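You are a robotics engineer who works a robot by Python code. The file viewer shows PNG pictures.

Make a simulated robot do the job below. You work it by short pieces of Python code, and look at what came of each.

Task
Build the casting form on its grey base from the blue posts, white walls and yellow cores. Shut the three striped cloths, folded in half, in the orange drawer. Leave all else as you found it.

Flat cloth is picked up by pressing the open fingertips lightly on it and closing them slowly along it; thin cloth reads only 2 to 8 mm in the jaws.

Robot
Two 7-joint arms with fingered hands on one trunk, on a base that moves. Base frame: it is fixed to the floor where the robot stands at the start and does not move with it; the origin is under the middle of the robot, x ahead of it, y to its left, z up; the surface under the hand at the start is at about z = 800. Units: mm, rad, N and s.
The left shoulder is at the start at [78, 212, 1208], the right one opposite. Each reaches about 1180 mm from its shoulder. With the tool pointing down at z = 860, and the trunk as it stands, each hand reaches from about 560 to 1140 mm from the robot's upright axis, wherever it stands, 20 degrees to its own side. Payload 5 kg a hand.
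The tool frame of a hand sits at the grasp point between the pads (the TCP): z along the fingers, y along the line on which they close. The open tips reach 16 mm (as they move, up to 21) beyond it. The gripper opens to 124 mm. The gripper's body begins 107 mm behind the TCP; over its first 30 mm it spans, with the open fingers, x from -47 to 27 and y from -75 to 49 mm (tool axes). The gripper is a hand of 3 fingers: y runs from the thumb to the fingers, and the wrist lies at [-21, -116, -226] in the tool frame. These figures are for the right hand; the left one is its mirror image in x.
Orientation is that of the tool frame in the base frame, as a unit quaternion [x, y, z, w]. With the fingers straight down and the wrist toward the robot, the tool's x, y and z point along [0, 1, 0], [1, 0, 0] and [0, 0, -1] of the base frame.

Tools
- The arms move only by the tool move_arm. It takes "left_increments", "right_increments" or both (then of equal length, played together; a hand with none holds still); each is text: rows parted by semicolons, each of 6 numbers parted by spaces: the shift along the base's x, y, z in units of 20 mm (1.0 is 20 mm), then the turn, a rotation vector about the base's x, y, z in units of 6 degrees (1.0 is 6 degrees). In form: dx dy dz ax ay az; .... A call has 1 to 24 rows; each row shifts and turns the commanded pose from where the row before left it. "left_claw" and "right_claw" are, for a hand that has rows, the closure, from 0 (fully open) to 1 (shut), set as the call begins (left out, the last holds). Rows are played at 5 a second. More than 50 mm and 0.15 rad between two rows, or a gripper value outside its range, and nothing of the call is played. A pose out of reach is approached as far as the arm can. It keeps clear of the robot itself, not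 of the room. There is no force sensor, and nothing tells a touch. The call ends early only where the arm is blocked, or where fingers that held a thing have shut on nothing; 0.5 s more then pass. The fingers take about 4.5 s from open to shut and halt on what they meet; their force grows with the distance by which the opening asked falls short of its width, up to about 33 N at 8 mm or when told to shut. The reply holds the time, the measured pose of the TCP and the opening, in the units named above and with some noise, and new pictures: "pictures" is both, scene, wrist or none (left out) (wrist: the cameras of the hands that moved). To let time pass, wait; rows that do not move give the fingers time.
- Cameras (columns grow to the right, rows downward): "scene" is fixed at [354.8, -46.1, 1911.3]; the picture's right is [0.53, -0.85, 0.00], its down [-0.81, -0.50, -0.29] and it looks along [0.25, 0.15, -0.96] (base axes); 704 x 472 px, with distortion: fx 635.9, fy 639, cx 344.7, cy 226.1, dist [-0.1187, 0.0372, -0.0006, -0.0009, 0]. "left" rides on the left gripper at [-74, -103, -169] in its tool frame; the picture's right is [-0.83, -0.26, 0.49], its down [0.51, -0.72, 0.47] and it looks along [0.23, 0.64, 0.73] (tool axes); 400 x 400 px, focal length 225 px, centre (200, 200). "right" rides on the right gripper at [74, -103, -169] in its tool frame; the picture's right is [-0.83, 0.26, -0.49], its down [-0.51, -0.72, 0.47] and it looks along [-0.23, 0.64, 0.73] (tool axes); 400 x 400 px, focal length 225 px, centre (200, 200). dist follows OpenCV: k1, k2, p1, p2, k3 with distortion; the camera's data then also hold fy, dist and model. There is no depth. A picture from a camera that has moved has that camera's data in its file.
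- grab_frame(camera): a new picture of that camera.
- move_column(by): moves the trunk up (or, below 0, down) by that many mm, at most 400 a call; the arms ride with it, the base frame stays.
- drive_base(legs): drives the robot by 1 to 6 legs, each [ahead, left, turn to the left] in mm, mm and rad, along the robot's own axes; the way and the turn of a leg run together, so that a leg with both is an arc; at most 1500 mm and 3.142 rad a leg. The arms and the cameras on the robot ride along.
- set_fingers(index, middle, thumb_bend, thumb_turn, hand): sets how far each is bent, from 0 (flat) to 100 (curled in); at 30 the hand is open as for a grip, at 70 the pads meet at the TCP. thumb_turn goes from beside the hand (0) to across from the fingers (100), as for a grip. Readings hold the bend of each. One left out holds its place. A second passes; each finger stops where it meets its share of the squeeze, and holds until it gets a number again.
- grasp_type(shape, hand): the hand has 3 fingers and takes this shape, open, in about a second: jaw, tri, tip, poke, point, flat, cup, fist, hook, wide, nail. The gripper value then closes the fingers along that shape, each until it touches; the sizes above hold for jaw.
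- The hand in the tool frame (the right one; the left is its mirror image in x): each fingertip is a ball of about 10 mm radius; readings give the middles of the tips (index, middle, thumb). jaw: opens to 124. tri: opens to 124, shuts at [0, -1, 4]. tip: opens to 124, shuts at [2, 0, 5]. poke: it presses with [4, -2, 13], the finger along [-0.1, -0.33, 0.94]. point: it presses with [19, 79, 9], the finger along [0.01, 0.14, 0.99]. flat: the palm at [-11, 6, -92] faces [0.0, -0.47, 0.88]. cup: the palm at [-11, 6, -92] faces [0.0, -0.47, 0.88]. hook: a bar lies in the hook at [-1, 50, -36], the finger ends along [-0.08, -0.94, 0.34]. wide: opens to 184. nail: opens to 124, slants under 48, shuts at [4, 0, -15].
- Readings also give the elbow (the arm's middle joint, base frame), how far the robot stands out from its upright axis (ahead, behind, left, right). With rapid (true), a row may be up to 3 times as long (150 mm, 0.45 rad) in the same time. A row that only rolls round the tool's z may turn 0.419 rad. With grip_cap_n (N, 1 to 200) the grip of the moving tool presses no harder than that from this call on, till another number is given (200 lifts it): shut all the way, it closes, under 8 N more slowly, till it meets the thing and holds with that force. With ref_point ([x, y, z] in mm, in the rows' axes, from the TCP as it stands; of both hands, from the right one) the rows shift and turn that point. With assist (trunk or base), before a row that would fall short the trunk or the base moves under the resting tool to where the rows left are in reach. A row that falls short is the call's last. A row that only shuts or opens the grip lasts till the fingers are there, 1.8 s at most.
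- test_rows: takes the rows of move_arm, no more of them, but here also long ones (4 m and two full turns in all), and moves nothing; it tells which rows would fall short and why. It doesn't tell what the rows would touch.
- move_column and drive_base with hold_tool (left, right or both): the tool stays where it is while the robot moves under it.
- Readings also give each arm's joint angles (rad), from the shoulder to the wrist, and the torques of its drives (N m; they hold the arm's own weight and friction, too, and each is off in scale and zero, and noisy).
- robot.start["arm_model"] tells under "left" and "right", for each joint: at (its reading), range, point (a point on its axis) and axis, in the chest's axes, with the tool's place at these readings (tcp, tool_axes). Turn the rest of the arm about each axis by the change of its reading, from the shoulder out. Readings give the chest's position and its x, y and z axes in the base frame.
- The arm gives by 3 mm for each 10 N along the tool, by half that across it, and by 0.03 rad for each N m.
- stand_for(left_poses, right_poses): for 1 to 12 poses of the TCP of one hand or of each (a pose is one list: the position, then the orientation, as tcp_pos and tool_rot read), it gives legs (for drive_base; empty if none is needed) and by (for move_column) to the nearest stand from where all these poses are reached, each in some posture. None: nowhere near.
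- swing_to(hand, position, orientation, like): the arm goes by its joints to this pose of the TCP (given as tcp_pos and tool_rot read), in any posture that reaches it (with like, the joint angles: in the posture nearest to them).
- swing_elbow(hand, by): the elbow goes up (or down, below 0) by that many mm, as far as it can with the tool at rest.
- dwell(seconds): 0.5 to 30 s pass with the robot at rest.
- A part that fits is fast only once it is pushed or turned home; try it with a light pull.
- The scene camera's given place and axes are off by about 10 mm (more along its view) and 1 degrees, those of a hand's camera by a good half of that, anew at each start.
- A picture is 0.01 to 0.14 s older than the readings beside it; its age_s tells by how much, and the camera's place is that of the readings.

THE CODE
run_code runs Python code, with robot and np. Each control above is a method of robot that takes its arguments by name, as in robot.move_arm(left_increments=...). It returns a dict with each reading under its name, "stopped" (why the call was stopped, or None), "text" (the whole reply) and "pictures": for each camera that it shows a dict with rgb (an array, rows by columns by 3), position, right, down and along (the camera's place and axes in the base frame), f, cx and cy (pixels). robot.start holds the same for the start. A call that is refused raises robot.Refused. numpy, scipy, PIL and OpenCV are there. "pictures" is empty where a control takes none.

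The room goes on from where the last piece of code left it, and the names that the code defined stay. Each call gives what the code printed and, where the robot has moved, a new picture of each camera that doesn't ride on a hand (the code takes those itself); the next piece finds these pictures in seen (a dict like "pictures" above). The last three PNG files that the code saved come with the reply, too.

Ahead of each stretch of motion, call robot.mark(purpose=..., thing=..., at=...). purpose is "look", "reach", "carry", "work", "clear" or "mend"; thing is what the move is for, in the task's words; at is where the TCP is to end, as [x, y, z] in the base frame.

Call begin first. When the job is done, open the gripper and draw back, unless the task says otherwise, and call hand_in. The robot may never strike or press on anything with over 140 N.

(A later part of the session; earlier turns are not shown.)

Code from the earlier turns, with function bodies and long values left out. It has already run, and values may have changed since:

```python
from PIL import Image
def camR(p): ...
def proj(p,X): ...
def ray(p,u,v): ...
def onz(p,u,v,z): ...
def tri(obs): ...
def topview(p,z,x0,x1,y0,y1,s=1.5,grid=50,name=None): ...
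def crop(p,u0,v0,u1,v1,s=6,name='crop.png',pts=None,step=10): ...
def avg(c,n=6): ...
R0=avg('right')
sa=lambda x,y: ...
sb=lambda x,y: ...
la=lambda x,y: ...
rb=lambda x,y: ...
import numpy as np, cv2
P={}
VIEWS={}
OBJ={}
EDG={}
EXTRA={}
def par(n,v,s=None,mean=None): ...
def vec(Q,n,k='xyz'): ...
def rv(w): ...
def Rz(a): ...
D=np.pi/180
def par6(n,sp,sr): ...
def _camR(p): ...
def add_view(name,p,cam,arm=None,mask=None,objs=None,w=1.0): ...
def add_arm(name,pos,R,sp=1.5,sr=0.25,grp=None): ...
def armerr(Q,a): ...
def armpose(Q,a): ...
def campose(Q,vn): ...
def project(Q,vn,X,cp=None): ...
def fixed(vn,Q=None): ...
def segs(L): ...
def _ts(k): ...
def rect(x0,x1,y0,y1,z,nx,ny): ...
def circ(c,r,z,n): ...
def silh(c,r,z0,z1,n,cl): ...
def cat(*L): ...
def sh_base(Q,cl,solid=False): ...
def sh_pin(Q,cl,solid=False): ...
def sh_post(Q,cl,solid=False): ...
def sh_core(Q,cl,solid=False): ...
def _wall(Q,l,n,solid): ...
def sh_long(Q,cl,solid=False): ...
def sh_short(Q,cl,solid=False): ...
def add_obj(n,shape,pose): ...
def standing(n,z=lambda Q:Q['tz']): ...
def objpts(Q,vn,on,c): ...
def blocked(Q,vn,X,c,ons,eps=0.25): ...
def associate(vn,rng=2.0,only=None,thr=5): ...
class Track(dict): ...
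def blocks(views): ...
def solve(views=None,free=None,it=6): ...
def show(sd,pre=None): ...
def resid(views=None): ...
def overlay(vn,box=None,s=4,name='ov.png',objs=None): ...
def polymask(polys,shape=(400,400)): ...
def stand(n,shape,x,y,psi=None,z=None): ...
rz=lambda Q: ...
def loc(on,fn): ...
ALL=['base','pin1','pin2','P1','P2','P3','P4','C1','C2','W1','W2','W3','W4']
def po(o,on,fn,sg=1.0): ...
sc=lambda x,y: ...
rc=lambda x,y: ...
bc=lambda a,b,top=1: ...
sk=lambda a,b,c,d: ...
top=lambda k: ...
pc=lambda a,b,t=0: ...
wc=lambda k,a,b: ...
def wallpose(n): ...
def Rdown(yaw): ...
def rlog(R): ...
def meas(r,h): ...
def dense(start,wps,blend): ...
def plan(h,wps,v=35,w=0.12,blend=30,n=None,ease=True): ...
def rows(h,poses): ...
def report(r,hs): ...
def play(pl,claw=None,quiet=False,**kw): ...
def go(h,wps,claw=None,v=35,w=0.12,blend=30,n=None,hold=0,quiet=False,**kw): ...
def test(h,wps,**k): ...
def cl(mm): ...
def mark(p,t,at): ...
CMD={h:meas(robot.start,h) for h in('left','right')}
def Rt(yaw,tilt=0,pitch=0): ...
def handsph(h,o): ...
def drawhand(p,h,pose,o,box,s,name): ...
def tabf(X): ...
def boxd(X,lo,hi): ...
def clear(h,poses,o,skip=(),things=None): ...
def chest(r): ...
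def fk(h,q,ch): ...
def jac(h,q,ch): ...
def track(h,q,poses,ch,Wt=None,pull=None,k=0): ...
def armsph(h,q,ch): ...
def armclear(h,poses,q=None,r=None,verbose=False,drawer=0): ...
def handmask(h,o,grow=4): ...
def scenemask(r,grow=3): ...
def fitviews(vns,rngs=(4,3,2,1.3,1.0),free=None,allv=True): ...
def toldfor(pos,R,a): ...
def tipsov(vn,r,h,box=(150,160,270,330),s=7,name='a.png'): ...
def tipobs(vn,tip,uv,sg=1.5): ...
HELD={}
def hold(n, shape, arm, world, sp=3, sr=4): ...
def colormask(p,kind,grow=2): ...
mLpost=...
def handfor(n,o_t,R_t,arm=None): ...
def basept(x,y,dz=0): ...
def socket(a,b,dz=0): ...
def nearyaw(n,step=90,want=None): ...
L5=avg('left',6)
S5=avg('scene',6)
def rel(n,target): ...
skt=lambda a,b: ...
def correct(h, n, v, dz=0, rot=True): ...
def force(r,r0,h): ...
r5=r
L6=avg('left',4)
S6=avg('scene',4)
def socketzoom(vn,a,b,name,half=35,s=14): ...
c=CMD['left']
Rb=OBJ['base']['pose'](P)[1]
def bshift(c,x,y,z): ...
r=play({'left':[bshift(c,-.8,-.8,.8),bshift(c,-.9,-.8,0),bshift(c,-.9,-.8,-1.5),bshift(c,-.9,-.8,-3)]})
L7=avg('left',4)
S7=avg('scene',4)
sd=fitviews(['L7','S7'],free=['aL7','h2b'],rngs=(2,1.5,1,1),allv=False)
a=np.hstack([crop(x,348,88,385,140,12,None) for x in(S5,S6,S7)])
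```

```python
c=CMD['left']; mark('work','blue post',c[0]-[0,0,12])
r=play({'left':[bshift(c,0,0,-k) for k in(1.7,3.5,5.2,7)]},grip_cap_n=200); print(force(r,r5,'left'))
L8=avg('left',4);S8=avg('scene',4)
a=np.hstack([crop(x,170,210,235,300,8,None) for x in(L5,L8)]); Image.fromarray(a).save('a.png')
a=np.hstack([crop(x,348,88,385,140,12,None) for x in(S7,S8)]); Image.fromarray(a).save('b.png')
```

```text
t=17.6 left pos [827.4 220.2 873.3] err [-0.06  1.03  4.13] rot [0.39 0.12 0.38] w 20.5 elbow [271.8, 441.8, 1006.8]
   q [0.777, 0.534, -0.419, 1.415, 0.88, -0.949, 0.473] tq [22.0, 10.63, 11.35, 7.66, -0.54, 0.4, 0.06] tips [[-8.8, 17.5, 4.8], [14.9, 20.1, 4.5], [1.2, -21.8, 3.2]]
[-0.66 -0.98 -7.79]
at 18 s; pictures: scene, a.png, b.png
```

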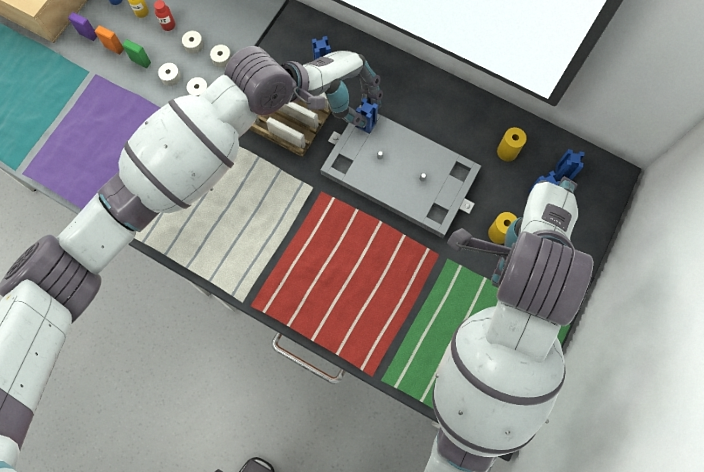

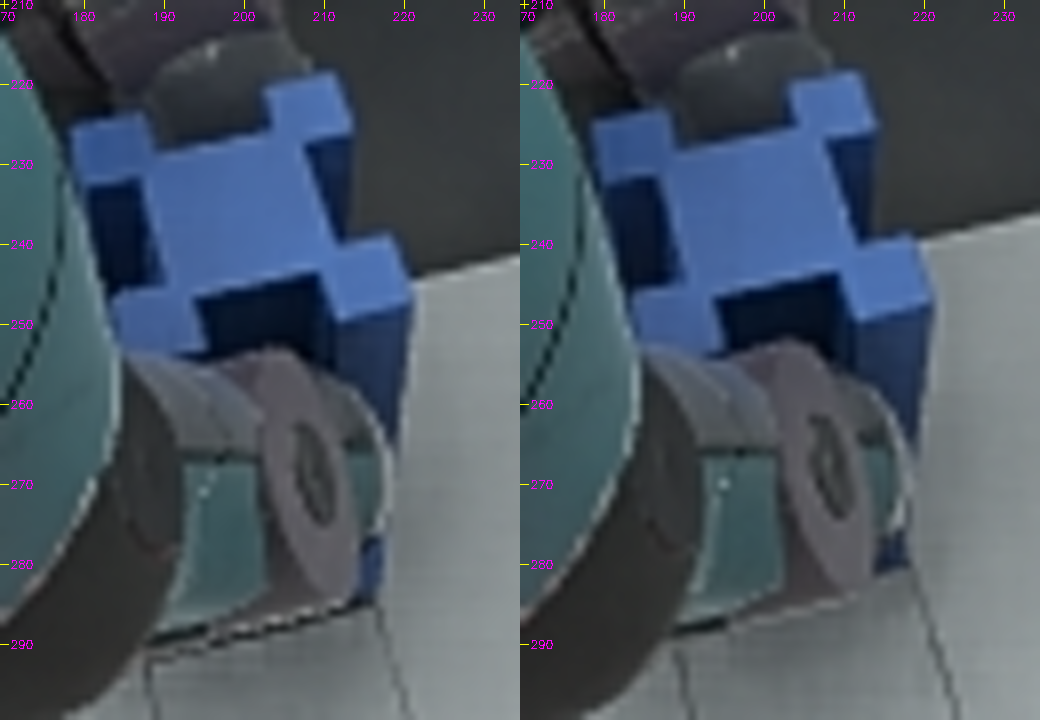

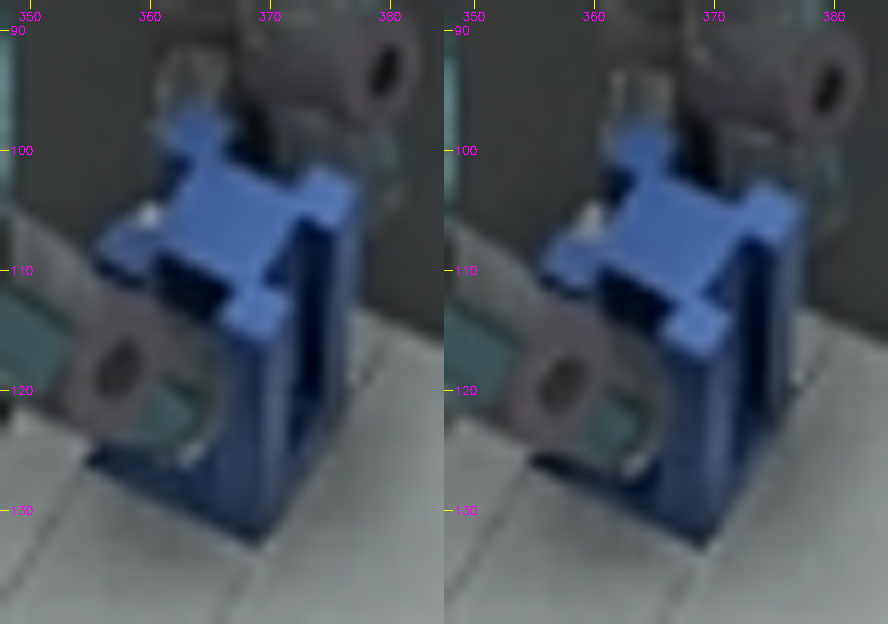

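```python
Rf=fixed('R0')
cor=basept(-P['SX']+P['SH'],-P['SY']+P['SH']); crop(R0,55,168,105,212,16,'c.png',pts=[proj(Rf,cor-[0,0,k]) for k in(0,12,14,16,18)])
c=CMD['left']
r=play({'left':[bshift(c,0,.15,-k) for k in(2.5,5,7.5,10,12)]}); print(force(r,r5,'left'))
L8=avg('left',4);S8=avg('scene',4)
a=np.hstack([crop(x,170,210,235,300,8,None) for x in(L5,L8)]); Image.fromarray(a).save('a.png')
a=np.hstack([crop(x,348,88,385,140,12,None) for x in(S7,S8)]); Image.fromarray(a).save('b.png')
```

```text
t=18.9 left pos [827.9 220.2 866.3] err [0.44 0.88 9.13] rot [ 0.22 -0.22  0.39] w 20.5 elbow [271.0, 439.9, 1005.1]
   q [0.771, 0.529, -0.419, 1.4, 0.885, -0.932, 0.457] tq [17.12, 9.81, 7.37, 4.68, -0.95, -0.47, -0.25] tips [[-8.8, 17.5, 4.8], [14.9, 20.1, 4.5], [1.2, -21.8, 3.2]]
[  0.47  -2.35 -15.07]
at 19 s; pictures: scene, c.png, a.png, b.png
```

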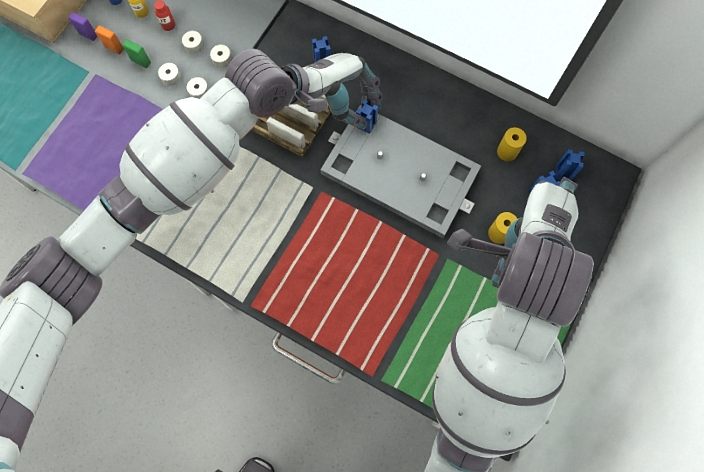

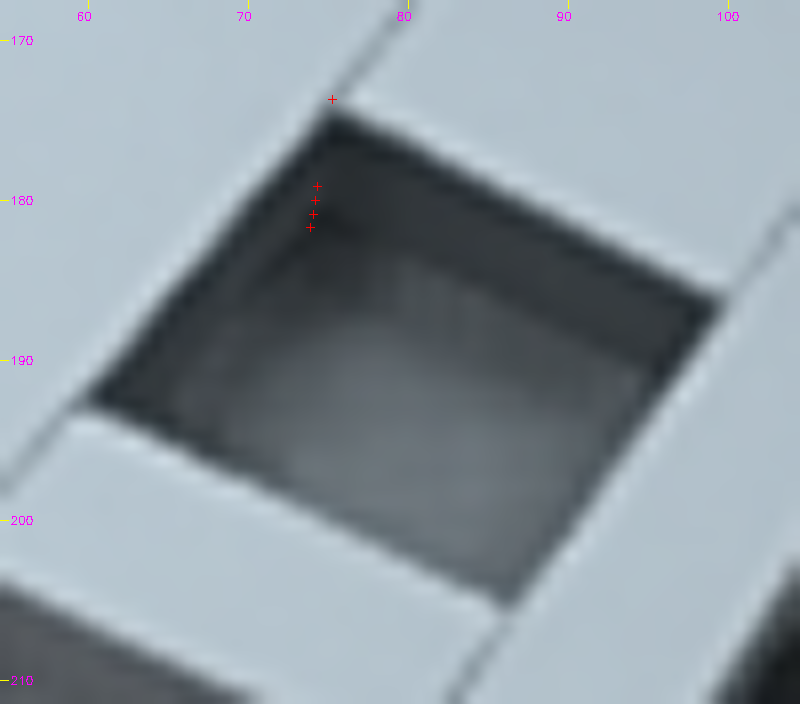

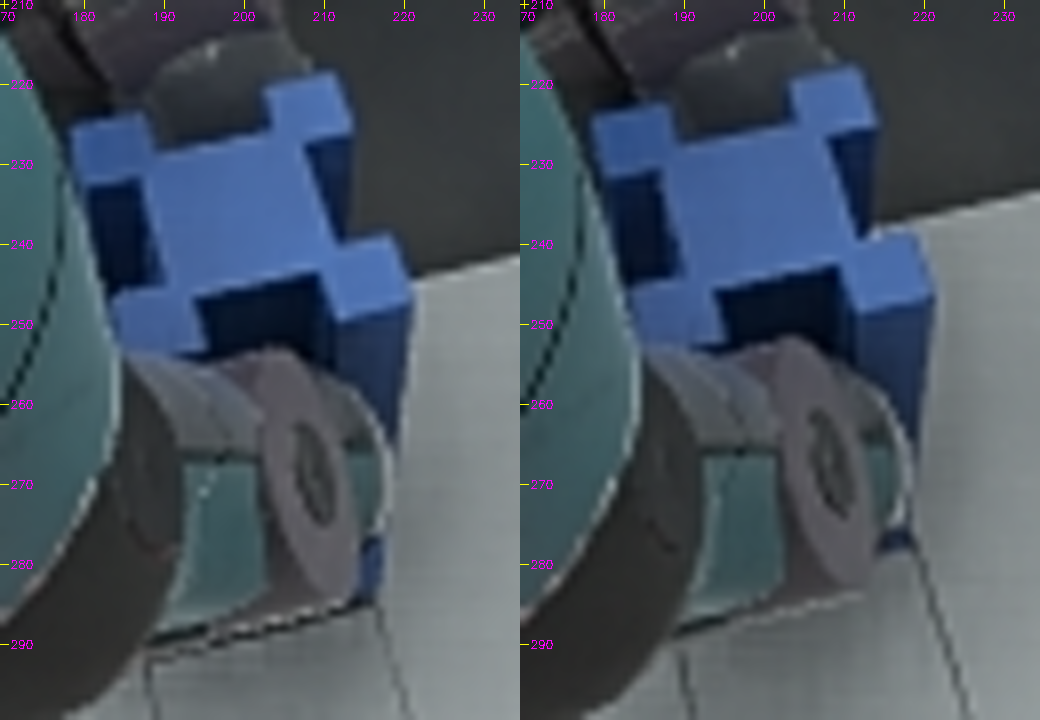

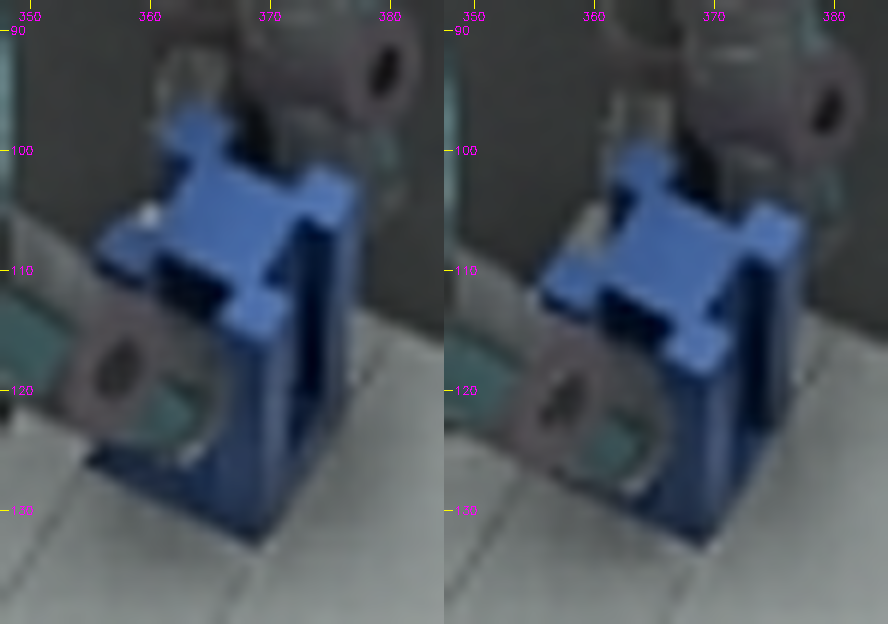

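```python
c=CMD['left']; z0=meas(r,'left')[0][2]
r=play({'left':[bshift(c,0,0,-2),bshift(c,0,0,-4)]}); print(force(r,r5,'left')); z1=meas(r,'left')[0][2]
if z0-z1<1.0:
    up=z0+2.2-c[0][2]
    r=play({'left':[bshift(c,0,0,up*k) for k in(.2,.7,1)]}); print(force(r,r5,'left'))
L8=avg('left',4);S8=avg('scene',4)
add_arm('aL8',*meas(r,'left'),grp='gL')
for c_ in 'xyzabc': P['aL8.'+c_]=P['aL7.'+c_]
HELD['h2']['cur']='aL8'; hold('h2c',sh_post,'aL8',OBJ['h2']['pose'](P),1.5,2)
add_view('L8',L8,'left','aL8',mLpost,['base','pin1','pin2','C1','h2c','W2','W1'])
add_view('S8',S8,'scene',None,VIEWS['S5']['mask'],['base','h2c'])
sd=fitviews(['L8','S8'],free=['aL8','h2c'],rngs=(2,1.5,1,1),allv=False); show(sd); rel('h2c',skt(1,1))
```

```text
t=19.8 left pos [827.9 220.9 865.3] err [ 0.44  1.58 12.13] rot [-0.01 -0.35  0.25] w 20.8 elbow [271.1, 440.0, 1003.8]
   q [0.771, 0.529, -0.417, 1.396, 0.892, -0.927, 0.449] tq [14.91, 10.02, 4.53, 3.03, -1.41, -1.16, -0.31] tips [[-5.8, 18.1, 4.9], [14.9, 20.1, 4.5], [-0.8, -21.3, 3.6]]
[  0.81  -2.7  -18.86]
aL8.a 0.04(0.06); aL8.b -0.11(0.07); aL8.c -0.00(0.01); aL8.x -0.80(0.07); aL8.y 0.29(0.06); aL8.z 0.14(0.18); h2c.a -1.32(0.59); h2c.b 0.16(0.35); h2c.c -1.05(0.35); h2c.x 1.01(0.10); h2c.y 0.30(0.25); h2c.z 1.75(0.40)
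rel xyz, lean x y, yaw [ -0.56   0.13 -14.53   0.77  -0.14  -1.29] sd [0.74 0.41 0.43 0.6  0.35 0.35]
at 20 s; pictures: scene
```

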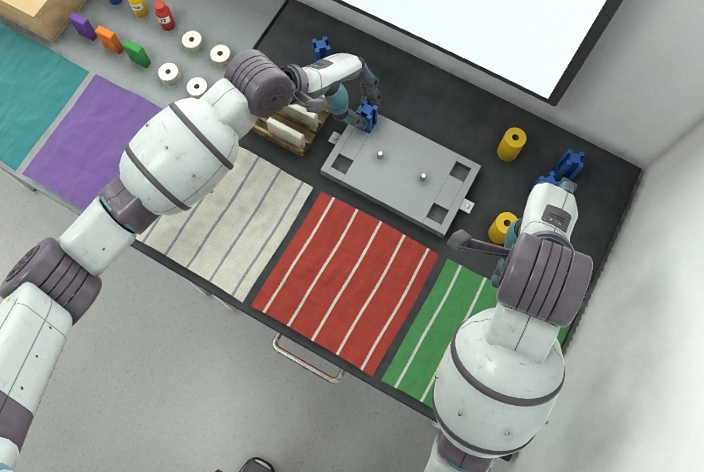

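```python
c=CMD['left']; up=meas(r,'left')[0][2]+3.3-c[0][2]
r=play({'left':[bshift(c,0,.3*k,up*k) for k in(.35,.75,1)]}); print(force(r,r5,'left'))
L8=avg('left',4);S8=avg('scene',4)
add_arm('aL9',*meas(r,'left'),grp='gL')
for c_ in 'xyzabc': P['aL9.'+c_]=P['aL8.'+c_]
hold('h2d',sh_post,'aL9',OBJ['h2c']['pose'](P),1.5,2)
add_view('L9',L8,'left','aL9',mLpost,['base','pin1','pin2','C1','h2d','W2','W1'])
add_view('S9',S8,'scene',None,VIEWS['S5']['mask'],['base','h2d'])
sd=fitviews(['L9','S9'],free=['aL9','h2d'],rngs=(2,1.5,1,1),allv=False); show(sd); rel('h2d',skt(1,1))
```

```text
t=20.9 left pos [828.2 220.2 867. ] err [ 0.76  0.58 -1.6 ] rot [ 0.4  -0.04  0.42] w 20.1 elbow [271.1, 440.9, 1004.0]
   q [0.773, 0.531, -0.417, 1.412, 0.878, -0.941, 0.466] tq [30.72, 10.14, 18.45, 12.72, 0.66, 2.48, 0.69] tips [[-5.8, 18.1, 4.9], [14.9, 20.1, 4.5], [0.1, -21.9, 3.1]]
[ 0.37 -0.58  3.78]
aL9.a 0.01(0.06); aL9.b -0.11(0.07); aL9.c -0.01(0.01); aL9.x -0.76(0.07); aL9.y 0.37(0.06); aL9.z -0.07(0.18); h2d.a -0.38(0.59); h2d.b 0.04(0.38); h2d.c -0.27(0.39); h2d.x 0.55(0.10); h2d.y -0.02(0.27); h2d.z 0.85(0.40)
rel xyz, lean x y, yaw [ -0.92  -0.3  -13.86   1.14  -0.16  -1.57] sd [0.74 0.44 0.44 0.59 0.38 0.38]
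at 21 s; pictures: scene
```

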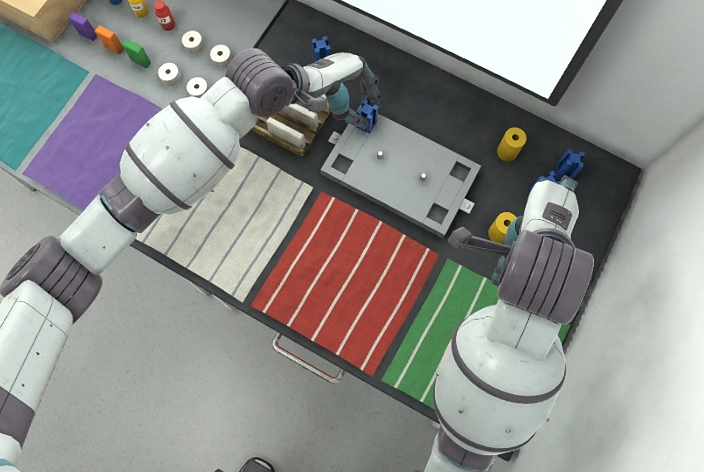

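```python
def seat(n,shape,xy,z0,sp=.4,sz=2,sl=1.5,sy=2,psi0=0):
    for c_,s_ in zip('xyzabc',(sp,sp,sz,sl,sl,sy)): par(n+'.'+c_,0,s_)
    def pose(Q,vn=None):
        ob,Rb=OBJ['base']['pose'](Q,None); x,y=xy(Q)
        return ob+Rb@(np.array([x,y,Q['BH']+z0])+vec(Q,n)),Rb@rv(vec(Q,n,'abc')*D)@Rz(psi0*D)
    add_obj(n,shape,pose)
sxy=lambda a,b:(lambda Q:(a*Q['SX'],b*Q['SY']))
for n,vs in(('t8',['L8','S8']),('t9',['L9','S9'])):
    seat(n,sh_post,sxy(1,1),-14.5)
    for vn in vs: VIEWS[vn]['objs']=[o for o in VIEWS[vn]['objs'] if not o.startswith('h')]+[n]
    sd=fitviews(vs,free=[n],rngs=(1.5,1,1),allv=False); show(sd)
a=np.hstack([crop(VIEWS[x]['p'],348,88,385,140,12,None) for x in('S8','S9')]); Image.fromarray(a).save('b.png')
a=np.hstack([crop(VIEWS[x]['p'],170,210,235,300,8,None) for x in('L8','L9')]); Image.fromarray(a).save('a.png')
```

```text
t8.a 0.02(0.25); t8.b 0.31(0.33); t8.c -1.24(0.35); t8.x -0.10(0.35); t8.y 0.03(0.29); t8.z 0.16(0.39)
t9.a 0.35(0.25); t9.b 0.49(0.33); t9.c -1.35(0.36); t9.x -0.07(0.35); t9.y -0.07(0.29); t9.z 0.61(0.39)
at 21 s; pictures: b.png, a.png
```

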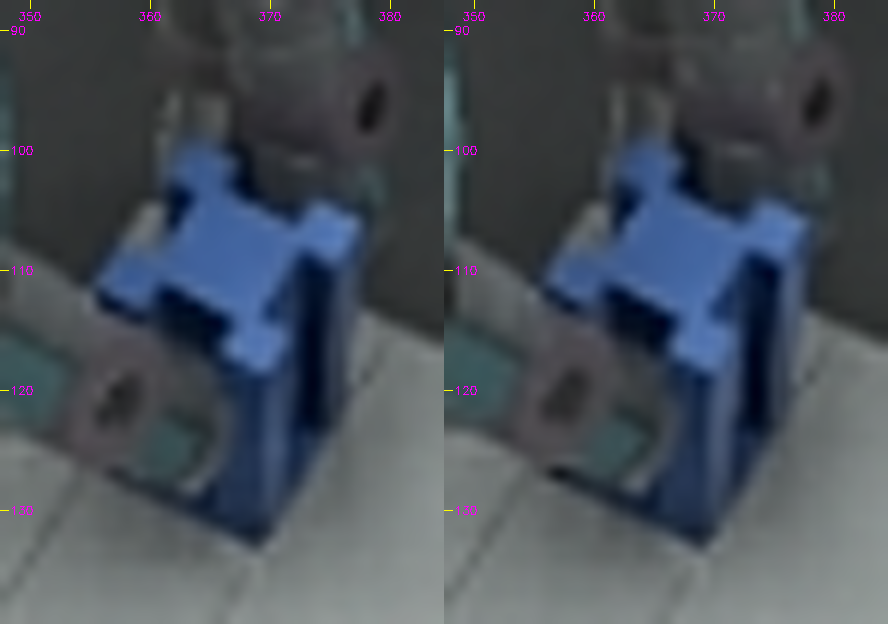

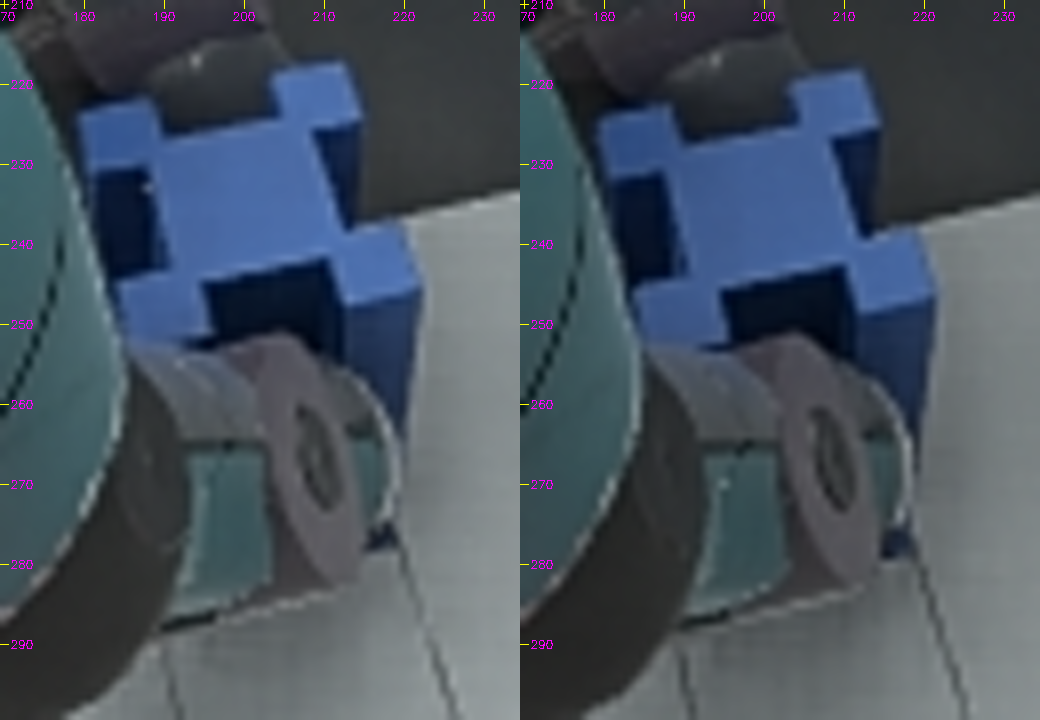

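```python
OBJ['FL']=OBJ['t9']; ALL.remove('P2'); ALL.append('FL')
for vn in('L9','S9'):
    VIEWS[vn]['objs']=[o if o!='t9' else 'FL' for o in VIEWS[vn]['objs']]; EDG[vn,'FL']=EDG.pop((vn,'t9'))
for vn in('L7','S7','L8','S8'): VIEWS.pop(vn)
c=bshift(CMD['left'],0,0,-2.5)
mark('clear','blue post',c[0]-c[1][:,2]*50)
r=play({'left':[c]*5},{'left':cl(56)})
R=Rt(P['P1.psi']+90,30); x0=Rdown(P['P1.psi']+90)[:,0]
g=np.array([P['P1.x'],P['P1.y'],P['tz']+57])+0.5*x0; gt,Rg=toldfor(g,R,'aL4')
wps=[(c[0]-c[1][:,2]*62,None),(gt-Rg[:,2]*80+[-8,-12,0],Rg),(gt-Rg[:,2]*42,Rg)]
pl=plan('left',wps,v=28,blend=35); print(len(pl),clear('left',pl+[(gt,Rg)],56)); armclear('left',pl)
if r['left_grip_width']>42:
    mark('reach','blue post',gt); r=go('left',wps,v=28,blend=35)
    add_arm('aL10',*meas(r,'left'),grp='gL'); L10=avg('left',4); S10=avg('scene',4)
    add_view('L10',L10,'left','aL10',VIEWS['L3']['mask'],['base','pin1','pin2','P1','FL','W1','W2','W3','W4'])
    sd=fitviews(['L10']); show(sd,['aL10','P1','t9']); overlay('L10',None,3,'a.png')
```

```text
t=22.8 left pos [827.7 219.5 865.9] err [ 0.26 -0.12 -0.2 ] rot [ 0.3  -0.14  0.37] w 55.1 elbow [270.1, 441.0, 1004.0]
   q [0.77, 0.529, -0.417, 1.408, 0.88, -0.937, 0.464] tq [26.71, 10.58, 15.65, 10.53, 0.2, 1.49, 0.33] tips [[-8.3, 36.3, 5.0], [15.2, 36.8, 4.8], [-0.4, -39.3, 2.6]]
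11 {'panel': 25, 'table': 35, 'base': 32, 'P1': 11, 'W1': 30, 'FL': 10}
{'table': 147, 'rwall': 543, 'panel': 185, 'other': 306, 'qlim%': 89, '-ik': 0} elbow [ 274.85  431.55 1001.16] q [ 0.77  0.5  -0.26  1.39  0.27 -1.07  1.18]
t=25.5 left pos [883.4 381.  894.6] err [-0.36 -0.53 -0.26] rot [ 0.05  0.35 -0.05] w 55.1 elbow [276.2, 432.0, 1002.0]
   q [0.775, 0.497, -0.267, 1.391, 0.274, -1.07, 1.182] tq [26.91, 12.84, 13.6, 11.3, -0.69, 1.38, 0.37] tips [[-8.3, 37.6, 5.7], [15.2, 36.8, 4.8], [-0.4, -39.3, 2.6]]
P1.psi -42.95(0.32); P1.x 899.70(2.03); P1.y 368.84(1.88); aL10.a 0.13(0.15); aL10.b -0.25(0.17); aL10.c 0.09(0.09); aL10.x -0.20(0.69); aL10.y -0.13(0.70); aL10.z 0.87(0.57); t9.a 0.36(0.26); t9.b 0.53(0.34); t9.c -1.36(0.36); t9.x -0.06(0.35); t9.y -0.07(0.29); t9.z 0.48(0.47)
at 25 s; pictures: scene, a.png
```

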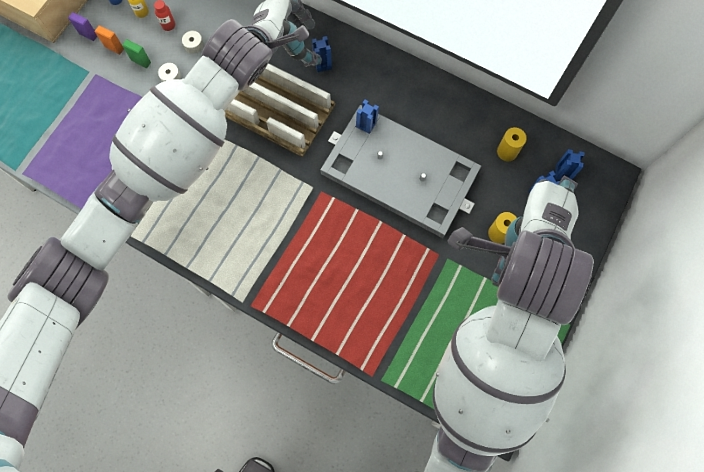

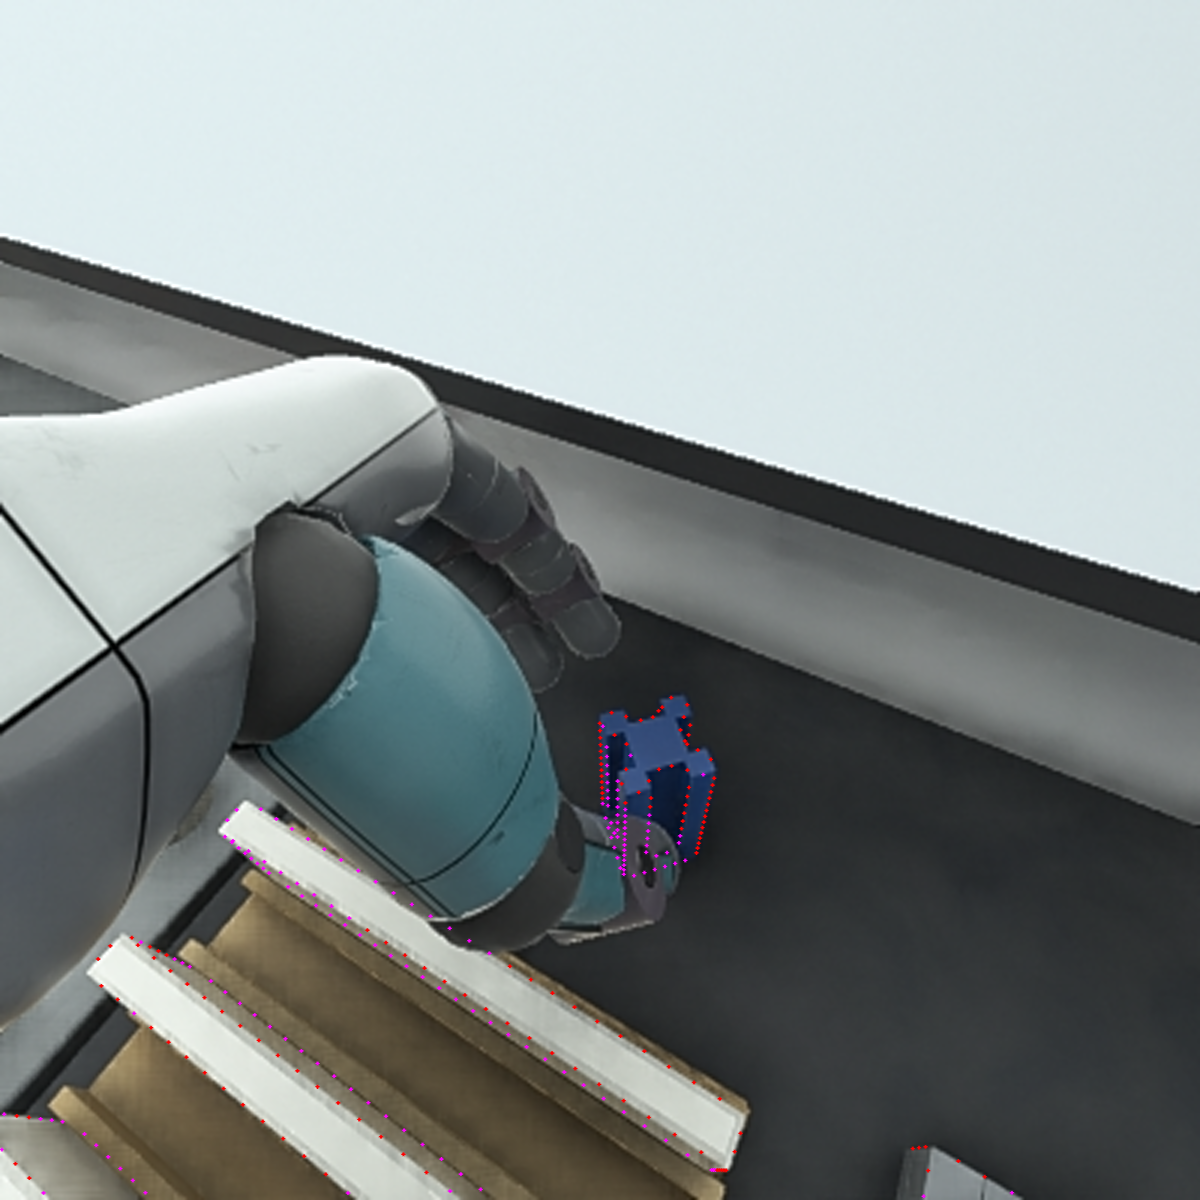

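```python
CNT=[20]
def newarm(r,h,like=None):
    CNT[0]+=1; a=f'a{h[0].upper()}{CNT[0]}'; add_arm(a,*meas(r,h),grp='g'+h[0].upper())
    if like:
        for c_ in 'xyzabc': P[a+'.'+c_]=P[like+'.'+c_]
    return a
def snap(h,a,mask,objs,n=5,held=None):
    CNT[0]+=1; vn=f'{h[0].upper()}{CNT[0]}'; add_view(vn,avg(h,n),h,a if h!='scene' else None,mask,list(objs))
    if held: HELD[held]['arm'][vn]=a; HELD[held]['cur']=a
    return vn
R0_=Rdown(P['P1.psi']+90); g=np.array([P['P1.x'],P['P1.y'],P['tz']+57])+0.5*R0_[:,0]+3.2*R0_[:,1]; gt,Rg=toldfor(g,Rt(P['P1.psi']+90,30),'aL10')
r=go('left',[(gt,Rg)],v=16,quiet=True)
r=go('left',[(gt,Rg)],claw=1.0,n=1,hold=3)
a=newarm(r,'left','aL10'); hold('h1',sh_post,a,OBJ['P1']['pose'](P))
vL=snap('left',a,mLpost,['base','h1','W1','W2'],held='h1'); vS=snap('scene',a,None,['h1'],held='h1')
VIEWS[vS]['mask']=~colormask(VIEWS[vS]['p'],'blue',1)
EXTRA['h1z']=lambda Q,vL=vL:np.array([(OBJ['h1']['pose'](Q,vL)[0][2]-Q['tz']-.3)/.5])
sd=fitviews([vL,vS],free=[a,'h1'],rngs=(3,2,1.5,1,1),allv=False); show(sd); resid([vL,vS]); g1=[vL,vS,a]
overlay(vL,(160,200,260,310),8,'a.png'); overlay(vS,(295,20,355,85),12,'b.png')
```

```text
t=29.6 left pos [901.7 370.3 857.5] err [ 0.11  0.01 -0.35] rot [0.19 0.01 0.07] w 19.5 elbow [288.1, 412.9, 1000.0]
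   q [0.796, 0.456, -0.295, 1.285, 0.234, -0.991, 1.197] tq [27.89, 11.53, 12.1, 11.55, -0.59, 1.23, 0.36] tips [[-6.5, 17.8, 5.0], [15.2, 17.9, 4.7], [0.0, -22.9, 3.1]]
aL21.a 0.09(0.22); aL21.b 0.12(0.19); aL21.c 0.05(0.05); aL21.x 0.05(0.03); aL21.y 0.18(0.17); aL21.z 0.58(0.43); h1.a -0.86(0.47); h1.b -1.38(0.30); h1.c 1.25(0.44); h1.x 0.03(0.14); h1.y -0.46(0.32); h1.z 0.58(0.55)
('L22', 'h1') 32 0.14 | ('L22', 'W1') 35 0.04 | ('L22', 'W2') 14 0.03 | ('S23', 'h1') 37 0.23 |
at 30 s; pictures: scene, a.png, b.png
```

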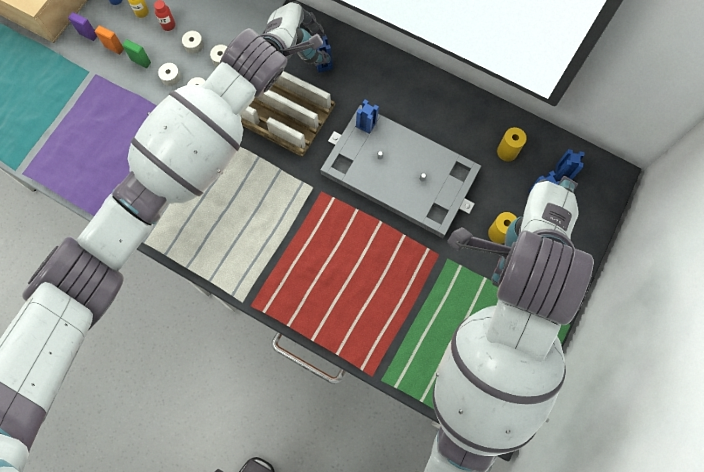

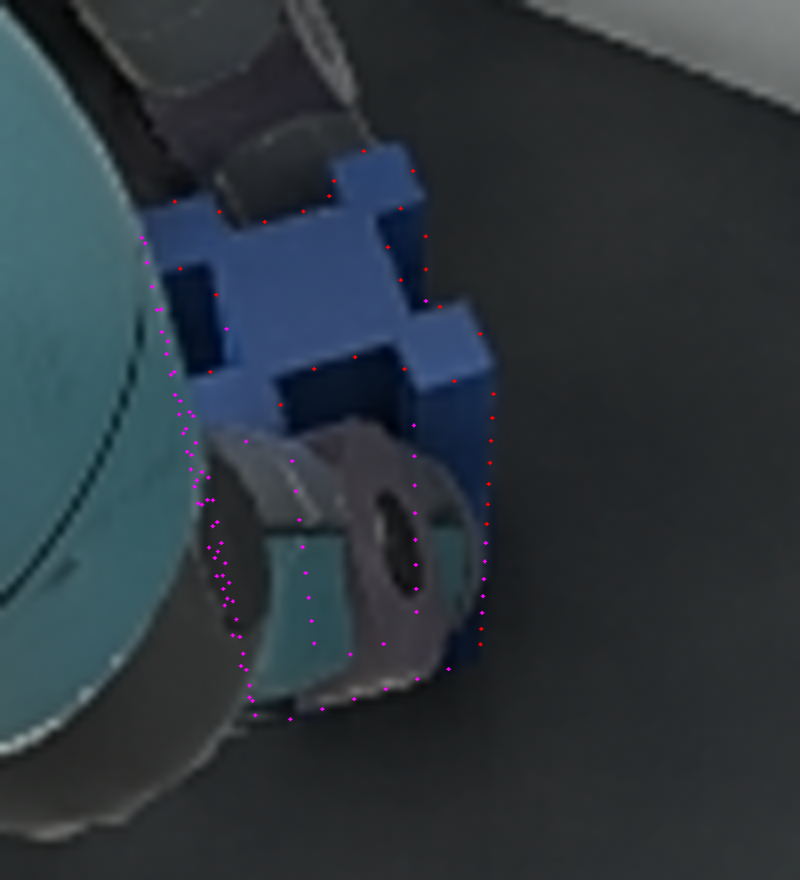

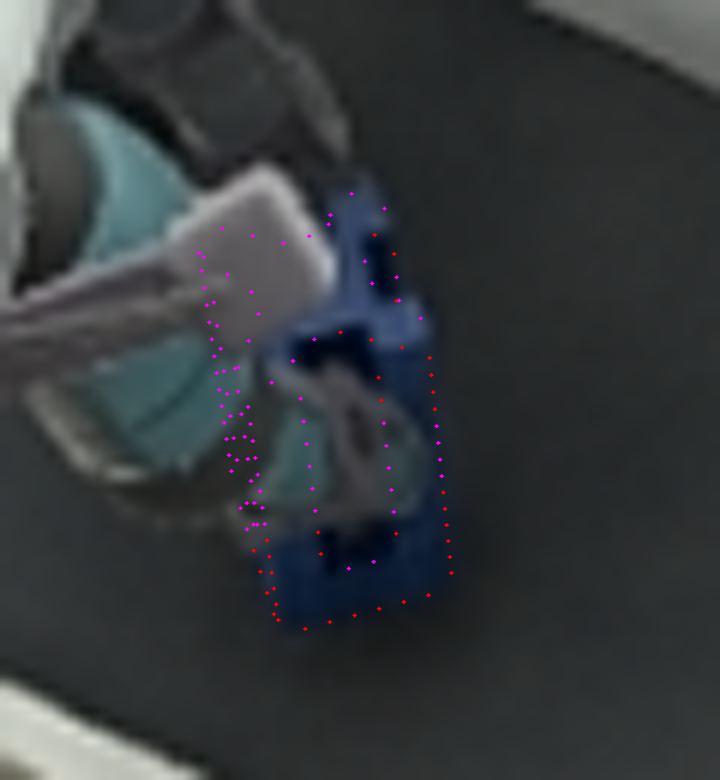

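```python
def objclear(n,poses,skip=(),things=None):
    a=HELD[n]['cur']; o,Ro=OBJ[n]['pose'](P,None); pos,R=armpose(P,a); X,_=OBJ[n]['shape'](P,np.array([300.,0,300])); Xh=(o+X@Ro.T-pos)@R; res={}
    for ps in poses:
        Xw=ps[0]+armerr(P,a)[0]+Xh@ps[1].T
        for on in things or ALL:
            if on in skip or on.startswith('pin'): continue
            oo,RR=OBJ[on]['pose'](P,None); Z=(Xw-oo)@RR; dd=[]
            for s in OBJ[on]['shape'](P,None,True):
                if s[0]=='b': dd.append(boxd(Z,s[1],s[2]))
                else:
                    q=np.stack([np.hypot(*(Z[:,:2]-s[1]).T)-s[2],np.maximum(s[3]-Z[:,2],Z[:,2]-s[4])],1); dd.append(np.linalg.norm(np.maximum(q,0),axis=1)+np.minimum(q.max(1),0))
            res[on]=min(res.get(on,999),np.min(dd))
    return {k:round(float(v),1) for k,v in res.items() if v<30}
ALL.remove('P1')
tgt=handfor('h1',socket(-1,1,6),Rz(nearyaw('h1')*D)); p0=CMD['left'][0]
wps=[(p0+[-14,0,80],None),((790,318,938),None if 0 else Rt(22,30)),(tgt[0]+[0,0,42],tgt[1]),tgt]
pl=plan('left',wps,v=28,blend=28); pf=plan('left',wps,v=8,blend=28); print(len(pl),clear('left',pf,25),objclear('h1',pf)); armclear('left',pl)
mark('carry','blue post',tgt[0]); r=go('left',wps,v=28,blend=28); rh=r
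a=newarm(r,'left','aL5')
vL=snap('left',a,mLpost,['base','pin1','pin2','C1','FL','h1','W2','W4'],held='h1'); vS=snap('scene',a,None,['h1'],held='h1')
VIEWS[vS]['mask']=~colormask(VIEWS[vS]['p'],'blue',1)
sd=fitviews([vL],free=[a],rngs=(3,2),allv=False)
sd=fitviews([vL,vS]+g1[:2],free=[a,g1[2],'h1'],rngs=(2,1.5,1,1),allv=False); show(sd); resid([vL,vS]); v=rel('h1',skt(-1,1))
overlay(vL,None,3,'a.png'); overlay(vS,(315,120,375,185),12,'b.png')
```

```text
14 {'panel': 21, 'table': 38, 'FL': 29} {'base': 5.9, 'W1': 24.9, 'W2': 21.8}
{'table': 140, 'rwall': 539, 'panel': 169, 'other': 256, 'qlim%': 76, '-ik': 0} elbow [201.18 489.3  998.38] q [ 0.61  0.65 -0.39  1.71  0.85 -0.99  0.58]
t=32.9 left pos [733.7 215.  885.3] err [-0.4   0.25 -0.56] rot [-0.01  0.02  0.12] w 19.1 elbow [199.9, 490.2, 999.0]
   q [0.607, 0.648, -0.394, 1.712, 0.843, -0.988, 0.586] tq [22.09, 13.2, 17.77, 10.32, -0.04, 1.58, 0.43] tips [[-6.5, 17.8, 5.0], [15.2, 17.9, 4.7], [-0.3, -22.0, 3.0]]
aL21.a 0.11(0.21); aL21.b 0.03(0.17); aL21.c 0.05(0.05); aL21.x 0.05(0.03); aL21.y 0.23(0.17); aL21.z 0.80(0.37); aL24.a -0.02(0.05); aL24.b 0.07(0.04); aL24.c -0.06(0.02); aL24.x -0.42(0.08); aL24.y 0.28(0.11); aL24.z -0.57(0.17); h1.a -1.33(0.37); h1.b -1.16(0.23); h1.c 1.19(0.30); h1.x 0.27(0.09); h1.y -0.34(0.20); h1.z 0.29(0.33)
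('L25', 'base') 162 0.07 | ('L25', 'pin1') 20 0.11 | ('L25', 'pin2') 20 0.21 | ('L25', 'C1') 79 0.10 | ('L25', 'FL') 6 0.40 | ('L25', 'h1') 30 0.16 | ('L25', 'W4') 18 0.13 | ('S26', 'h1') 35 0.19 | 
rel xyz, lean x y, yaw [-1.17  0.27  4.01  0.44 -0.11 -0.04] sd [0.47 0.29 0.37 0.37 0.24 0.3 ]
at 33 s; pictures: scene, a.png, b.png
```

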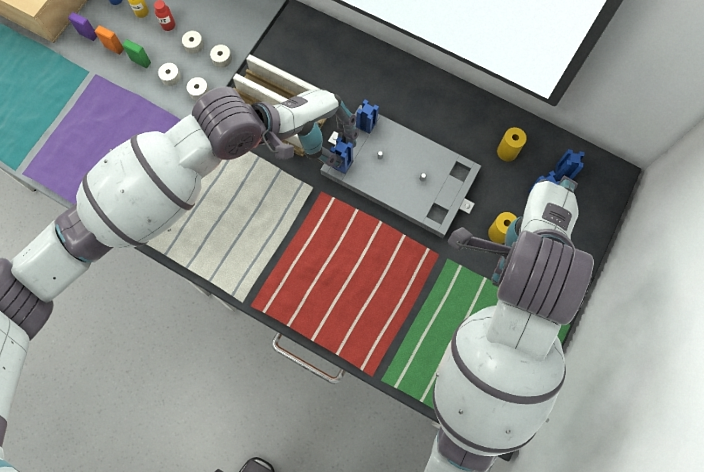

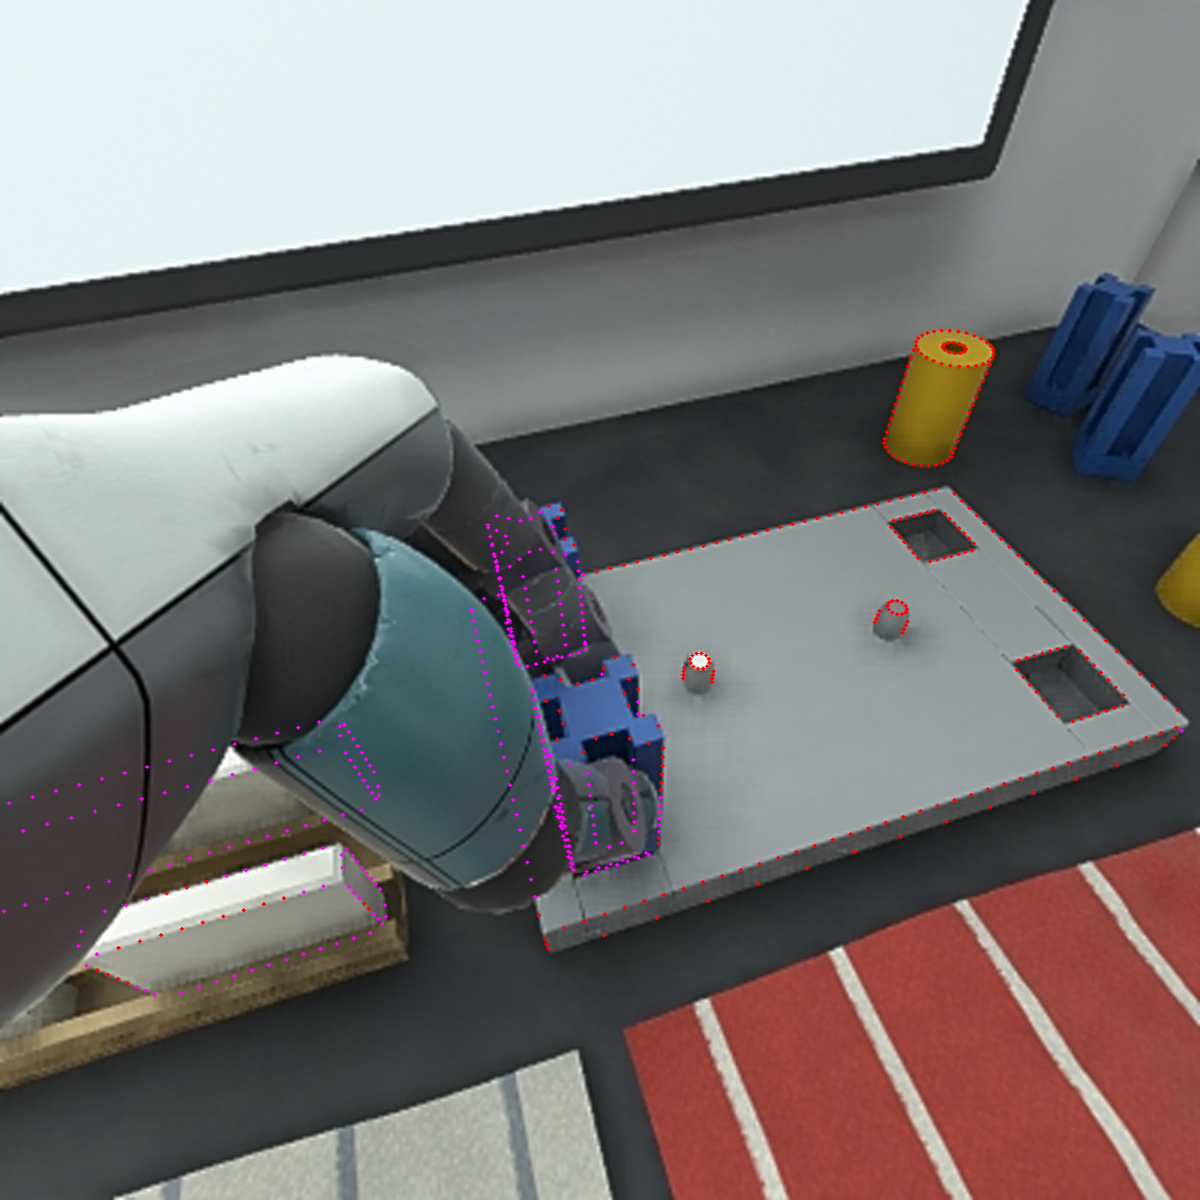

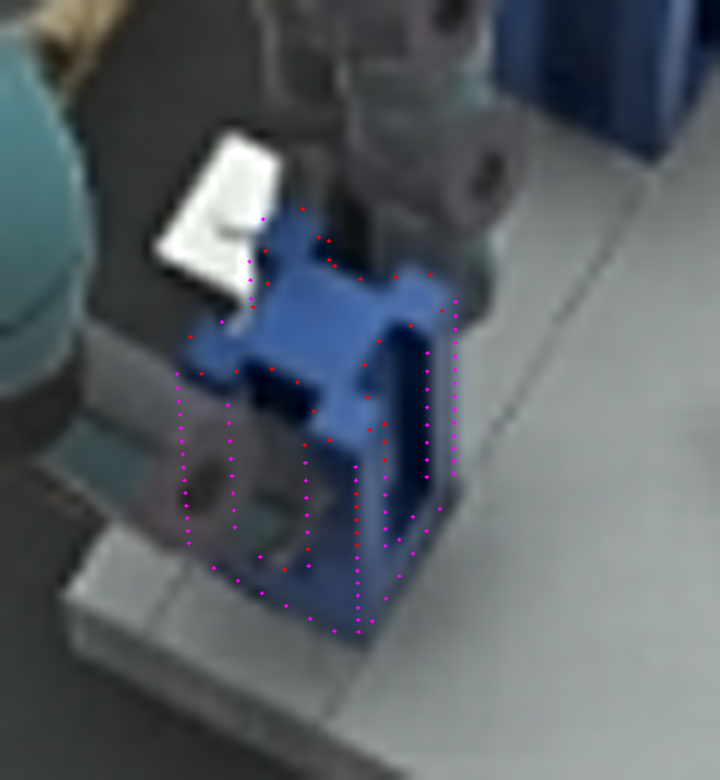

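```python
VIEWS[vS]['mask']=polymask([[(300,115),(360,115),(358,146),(353,143),(343,136),(337,135),(329,146),(329,151),(340,155),(343,163),(341,170),(333,167),(300,165)]],(472,704))
def relax(n,new,views,a,sp=.5,sr=1.2):
    HELD[n]['cur']=a; hold(new,OBJ[n]['shape'],a,OBJ[n]['pose'](P,None),sp,sr)
    for vn in views:
        VIEWS[vn]['objs']=[new if o==n else o for o in VIEWS[vn]['objs']]; HELD[new]['arm'][vn]=a
sd=fitviews([vL,vS]+g1[:2],free=[a,g1[2],'h1'],rngs=(1.5,1,1),allv=False); v=rel('h1',skt(-1,1))
relax('h1','h1b',[vL,vS],a); sd=fitviews([vL,vS],free=[a,'h1b'],rngs=(1,1),allv=False); show(sd); v=rel('h1b',skt(-1,1))
overlay(vS,(315,120,375,185),12,'b.png'); socketzoom(vL,-1,1,'c.png')
Image.fromarray(np.hstack([crop(VIEWS[x]['p'],170,210,235,300,8,None) for x in(g1[0],vL)])).save('a.png')
```

```text
rel xyz, lean x y, yaw [-1.24  0.06  4.03  0.48  0.07 -0.14] sd [0.31 0.2  0.35 0.26 0.18 0.28]
aL24.a -0.03(0.05); aL24.b 0.07(0.04); aL24.c -0.06(0.02); aL24.x -0.42(0.08); aL24.y 0.32(0.11); aL24.z -0.58(0.17); h1b.a -0.25(0.29); h1b.b -0.04(0.19); h1b.c -0.08(0.33); h1b.x 0.20(0.09); h1b.y -0.15(0.17); h1b.z 0.15(0.30)
rel xyz, lean x y, yaw [-1.64 -0.12  4.21  0.73  0.11 -0.22] sd [0.35 0.22 0.34 0.29 0.19 0.33]
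at 33 s; pictures: b.png, c.png, a.png
```

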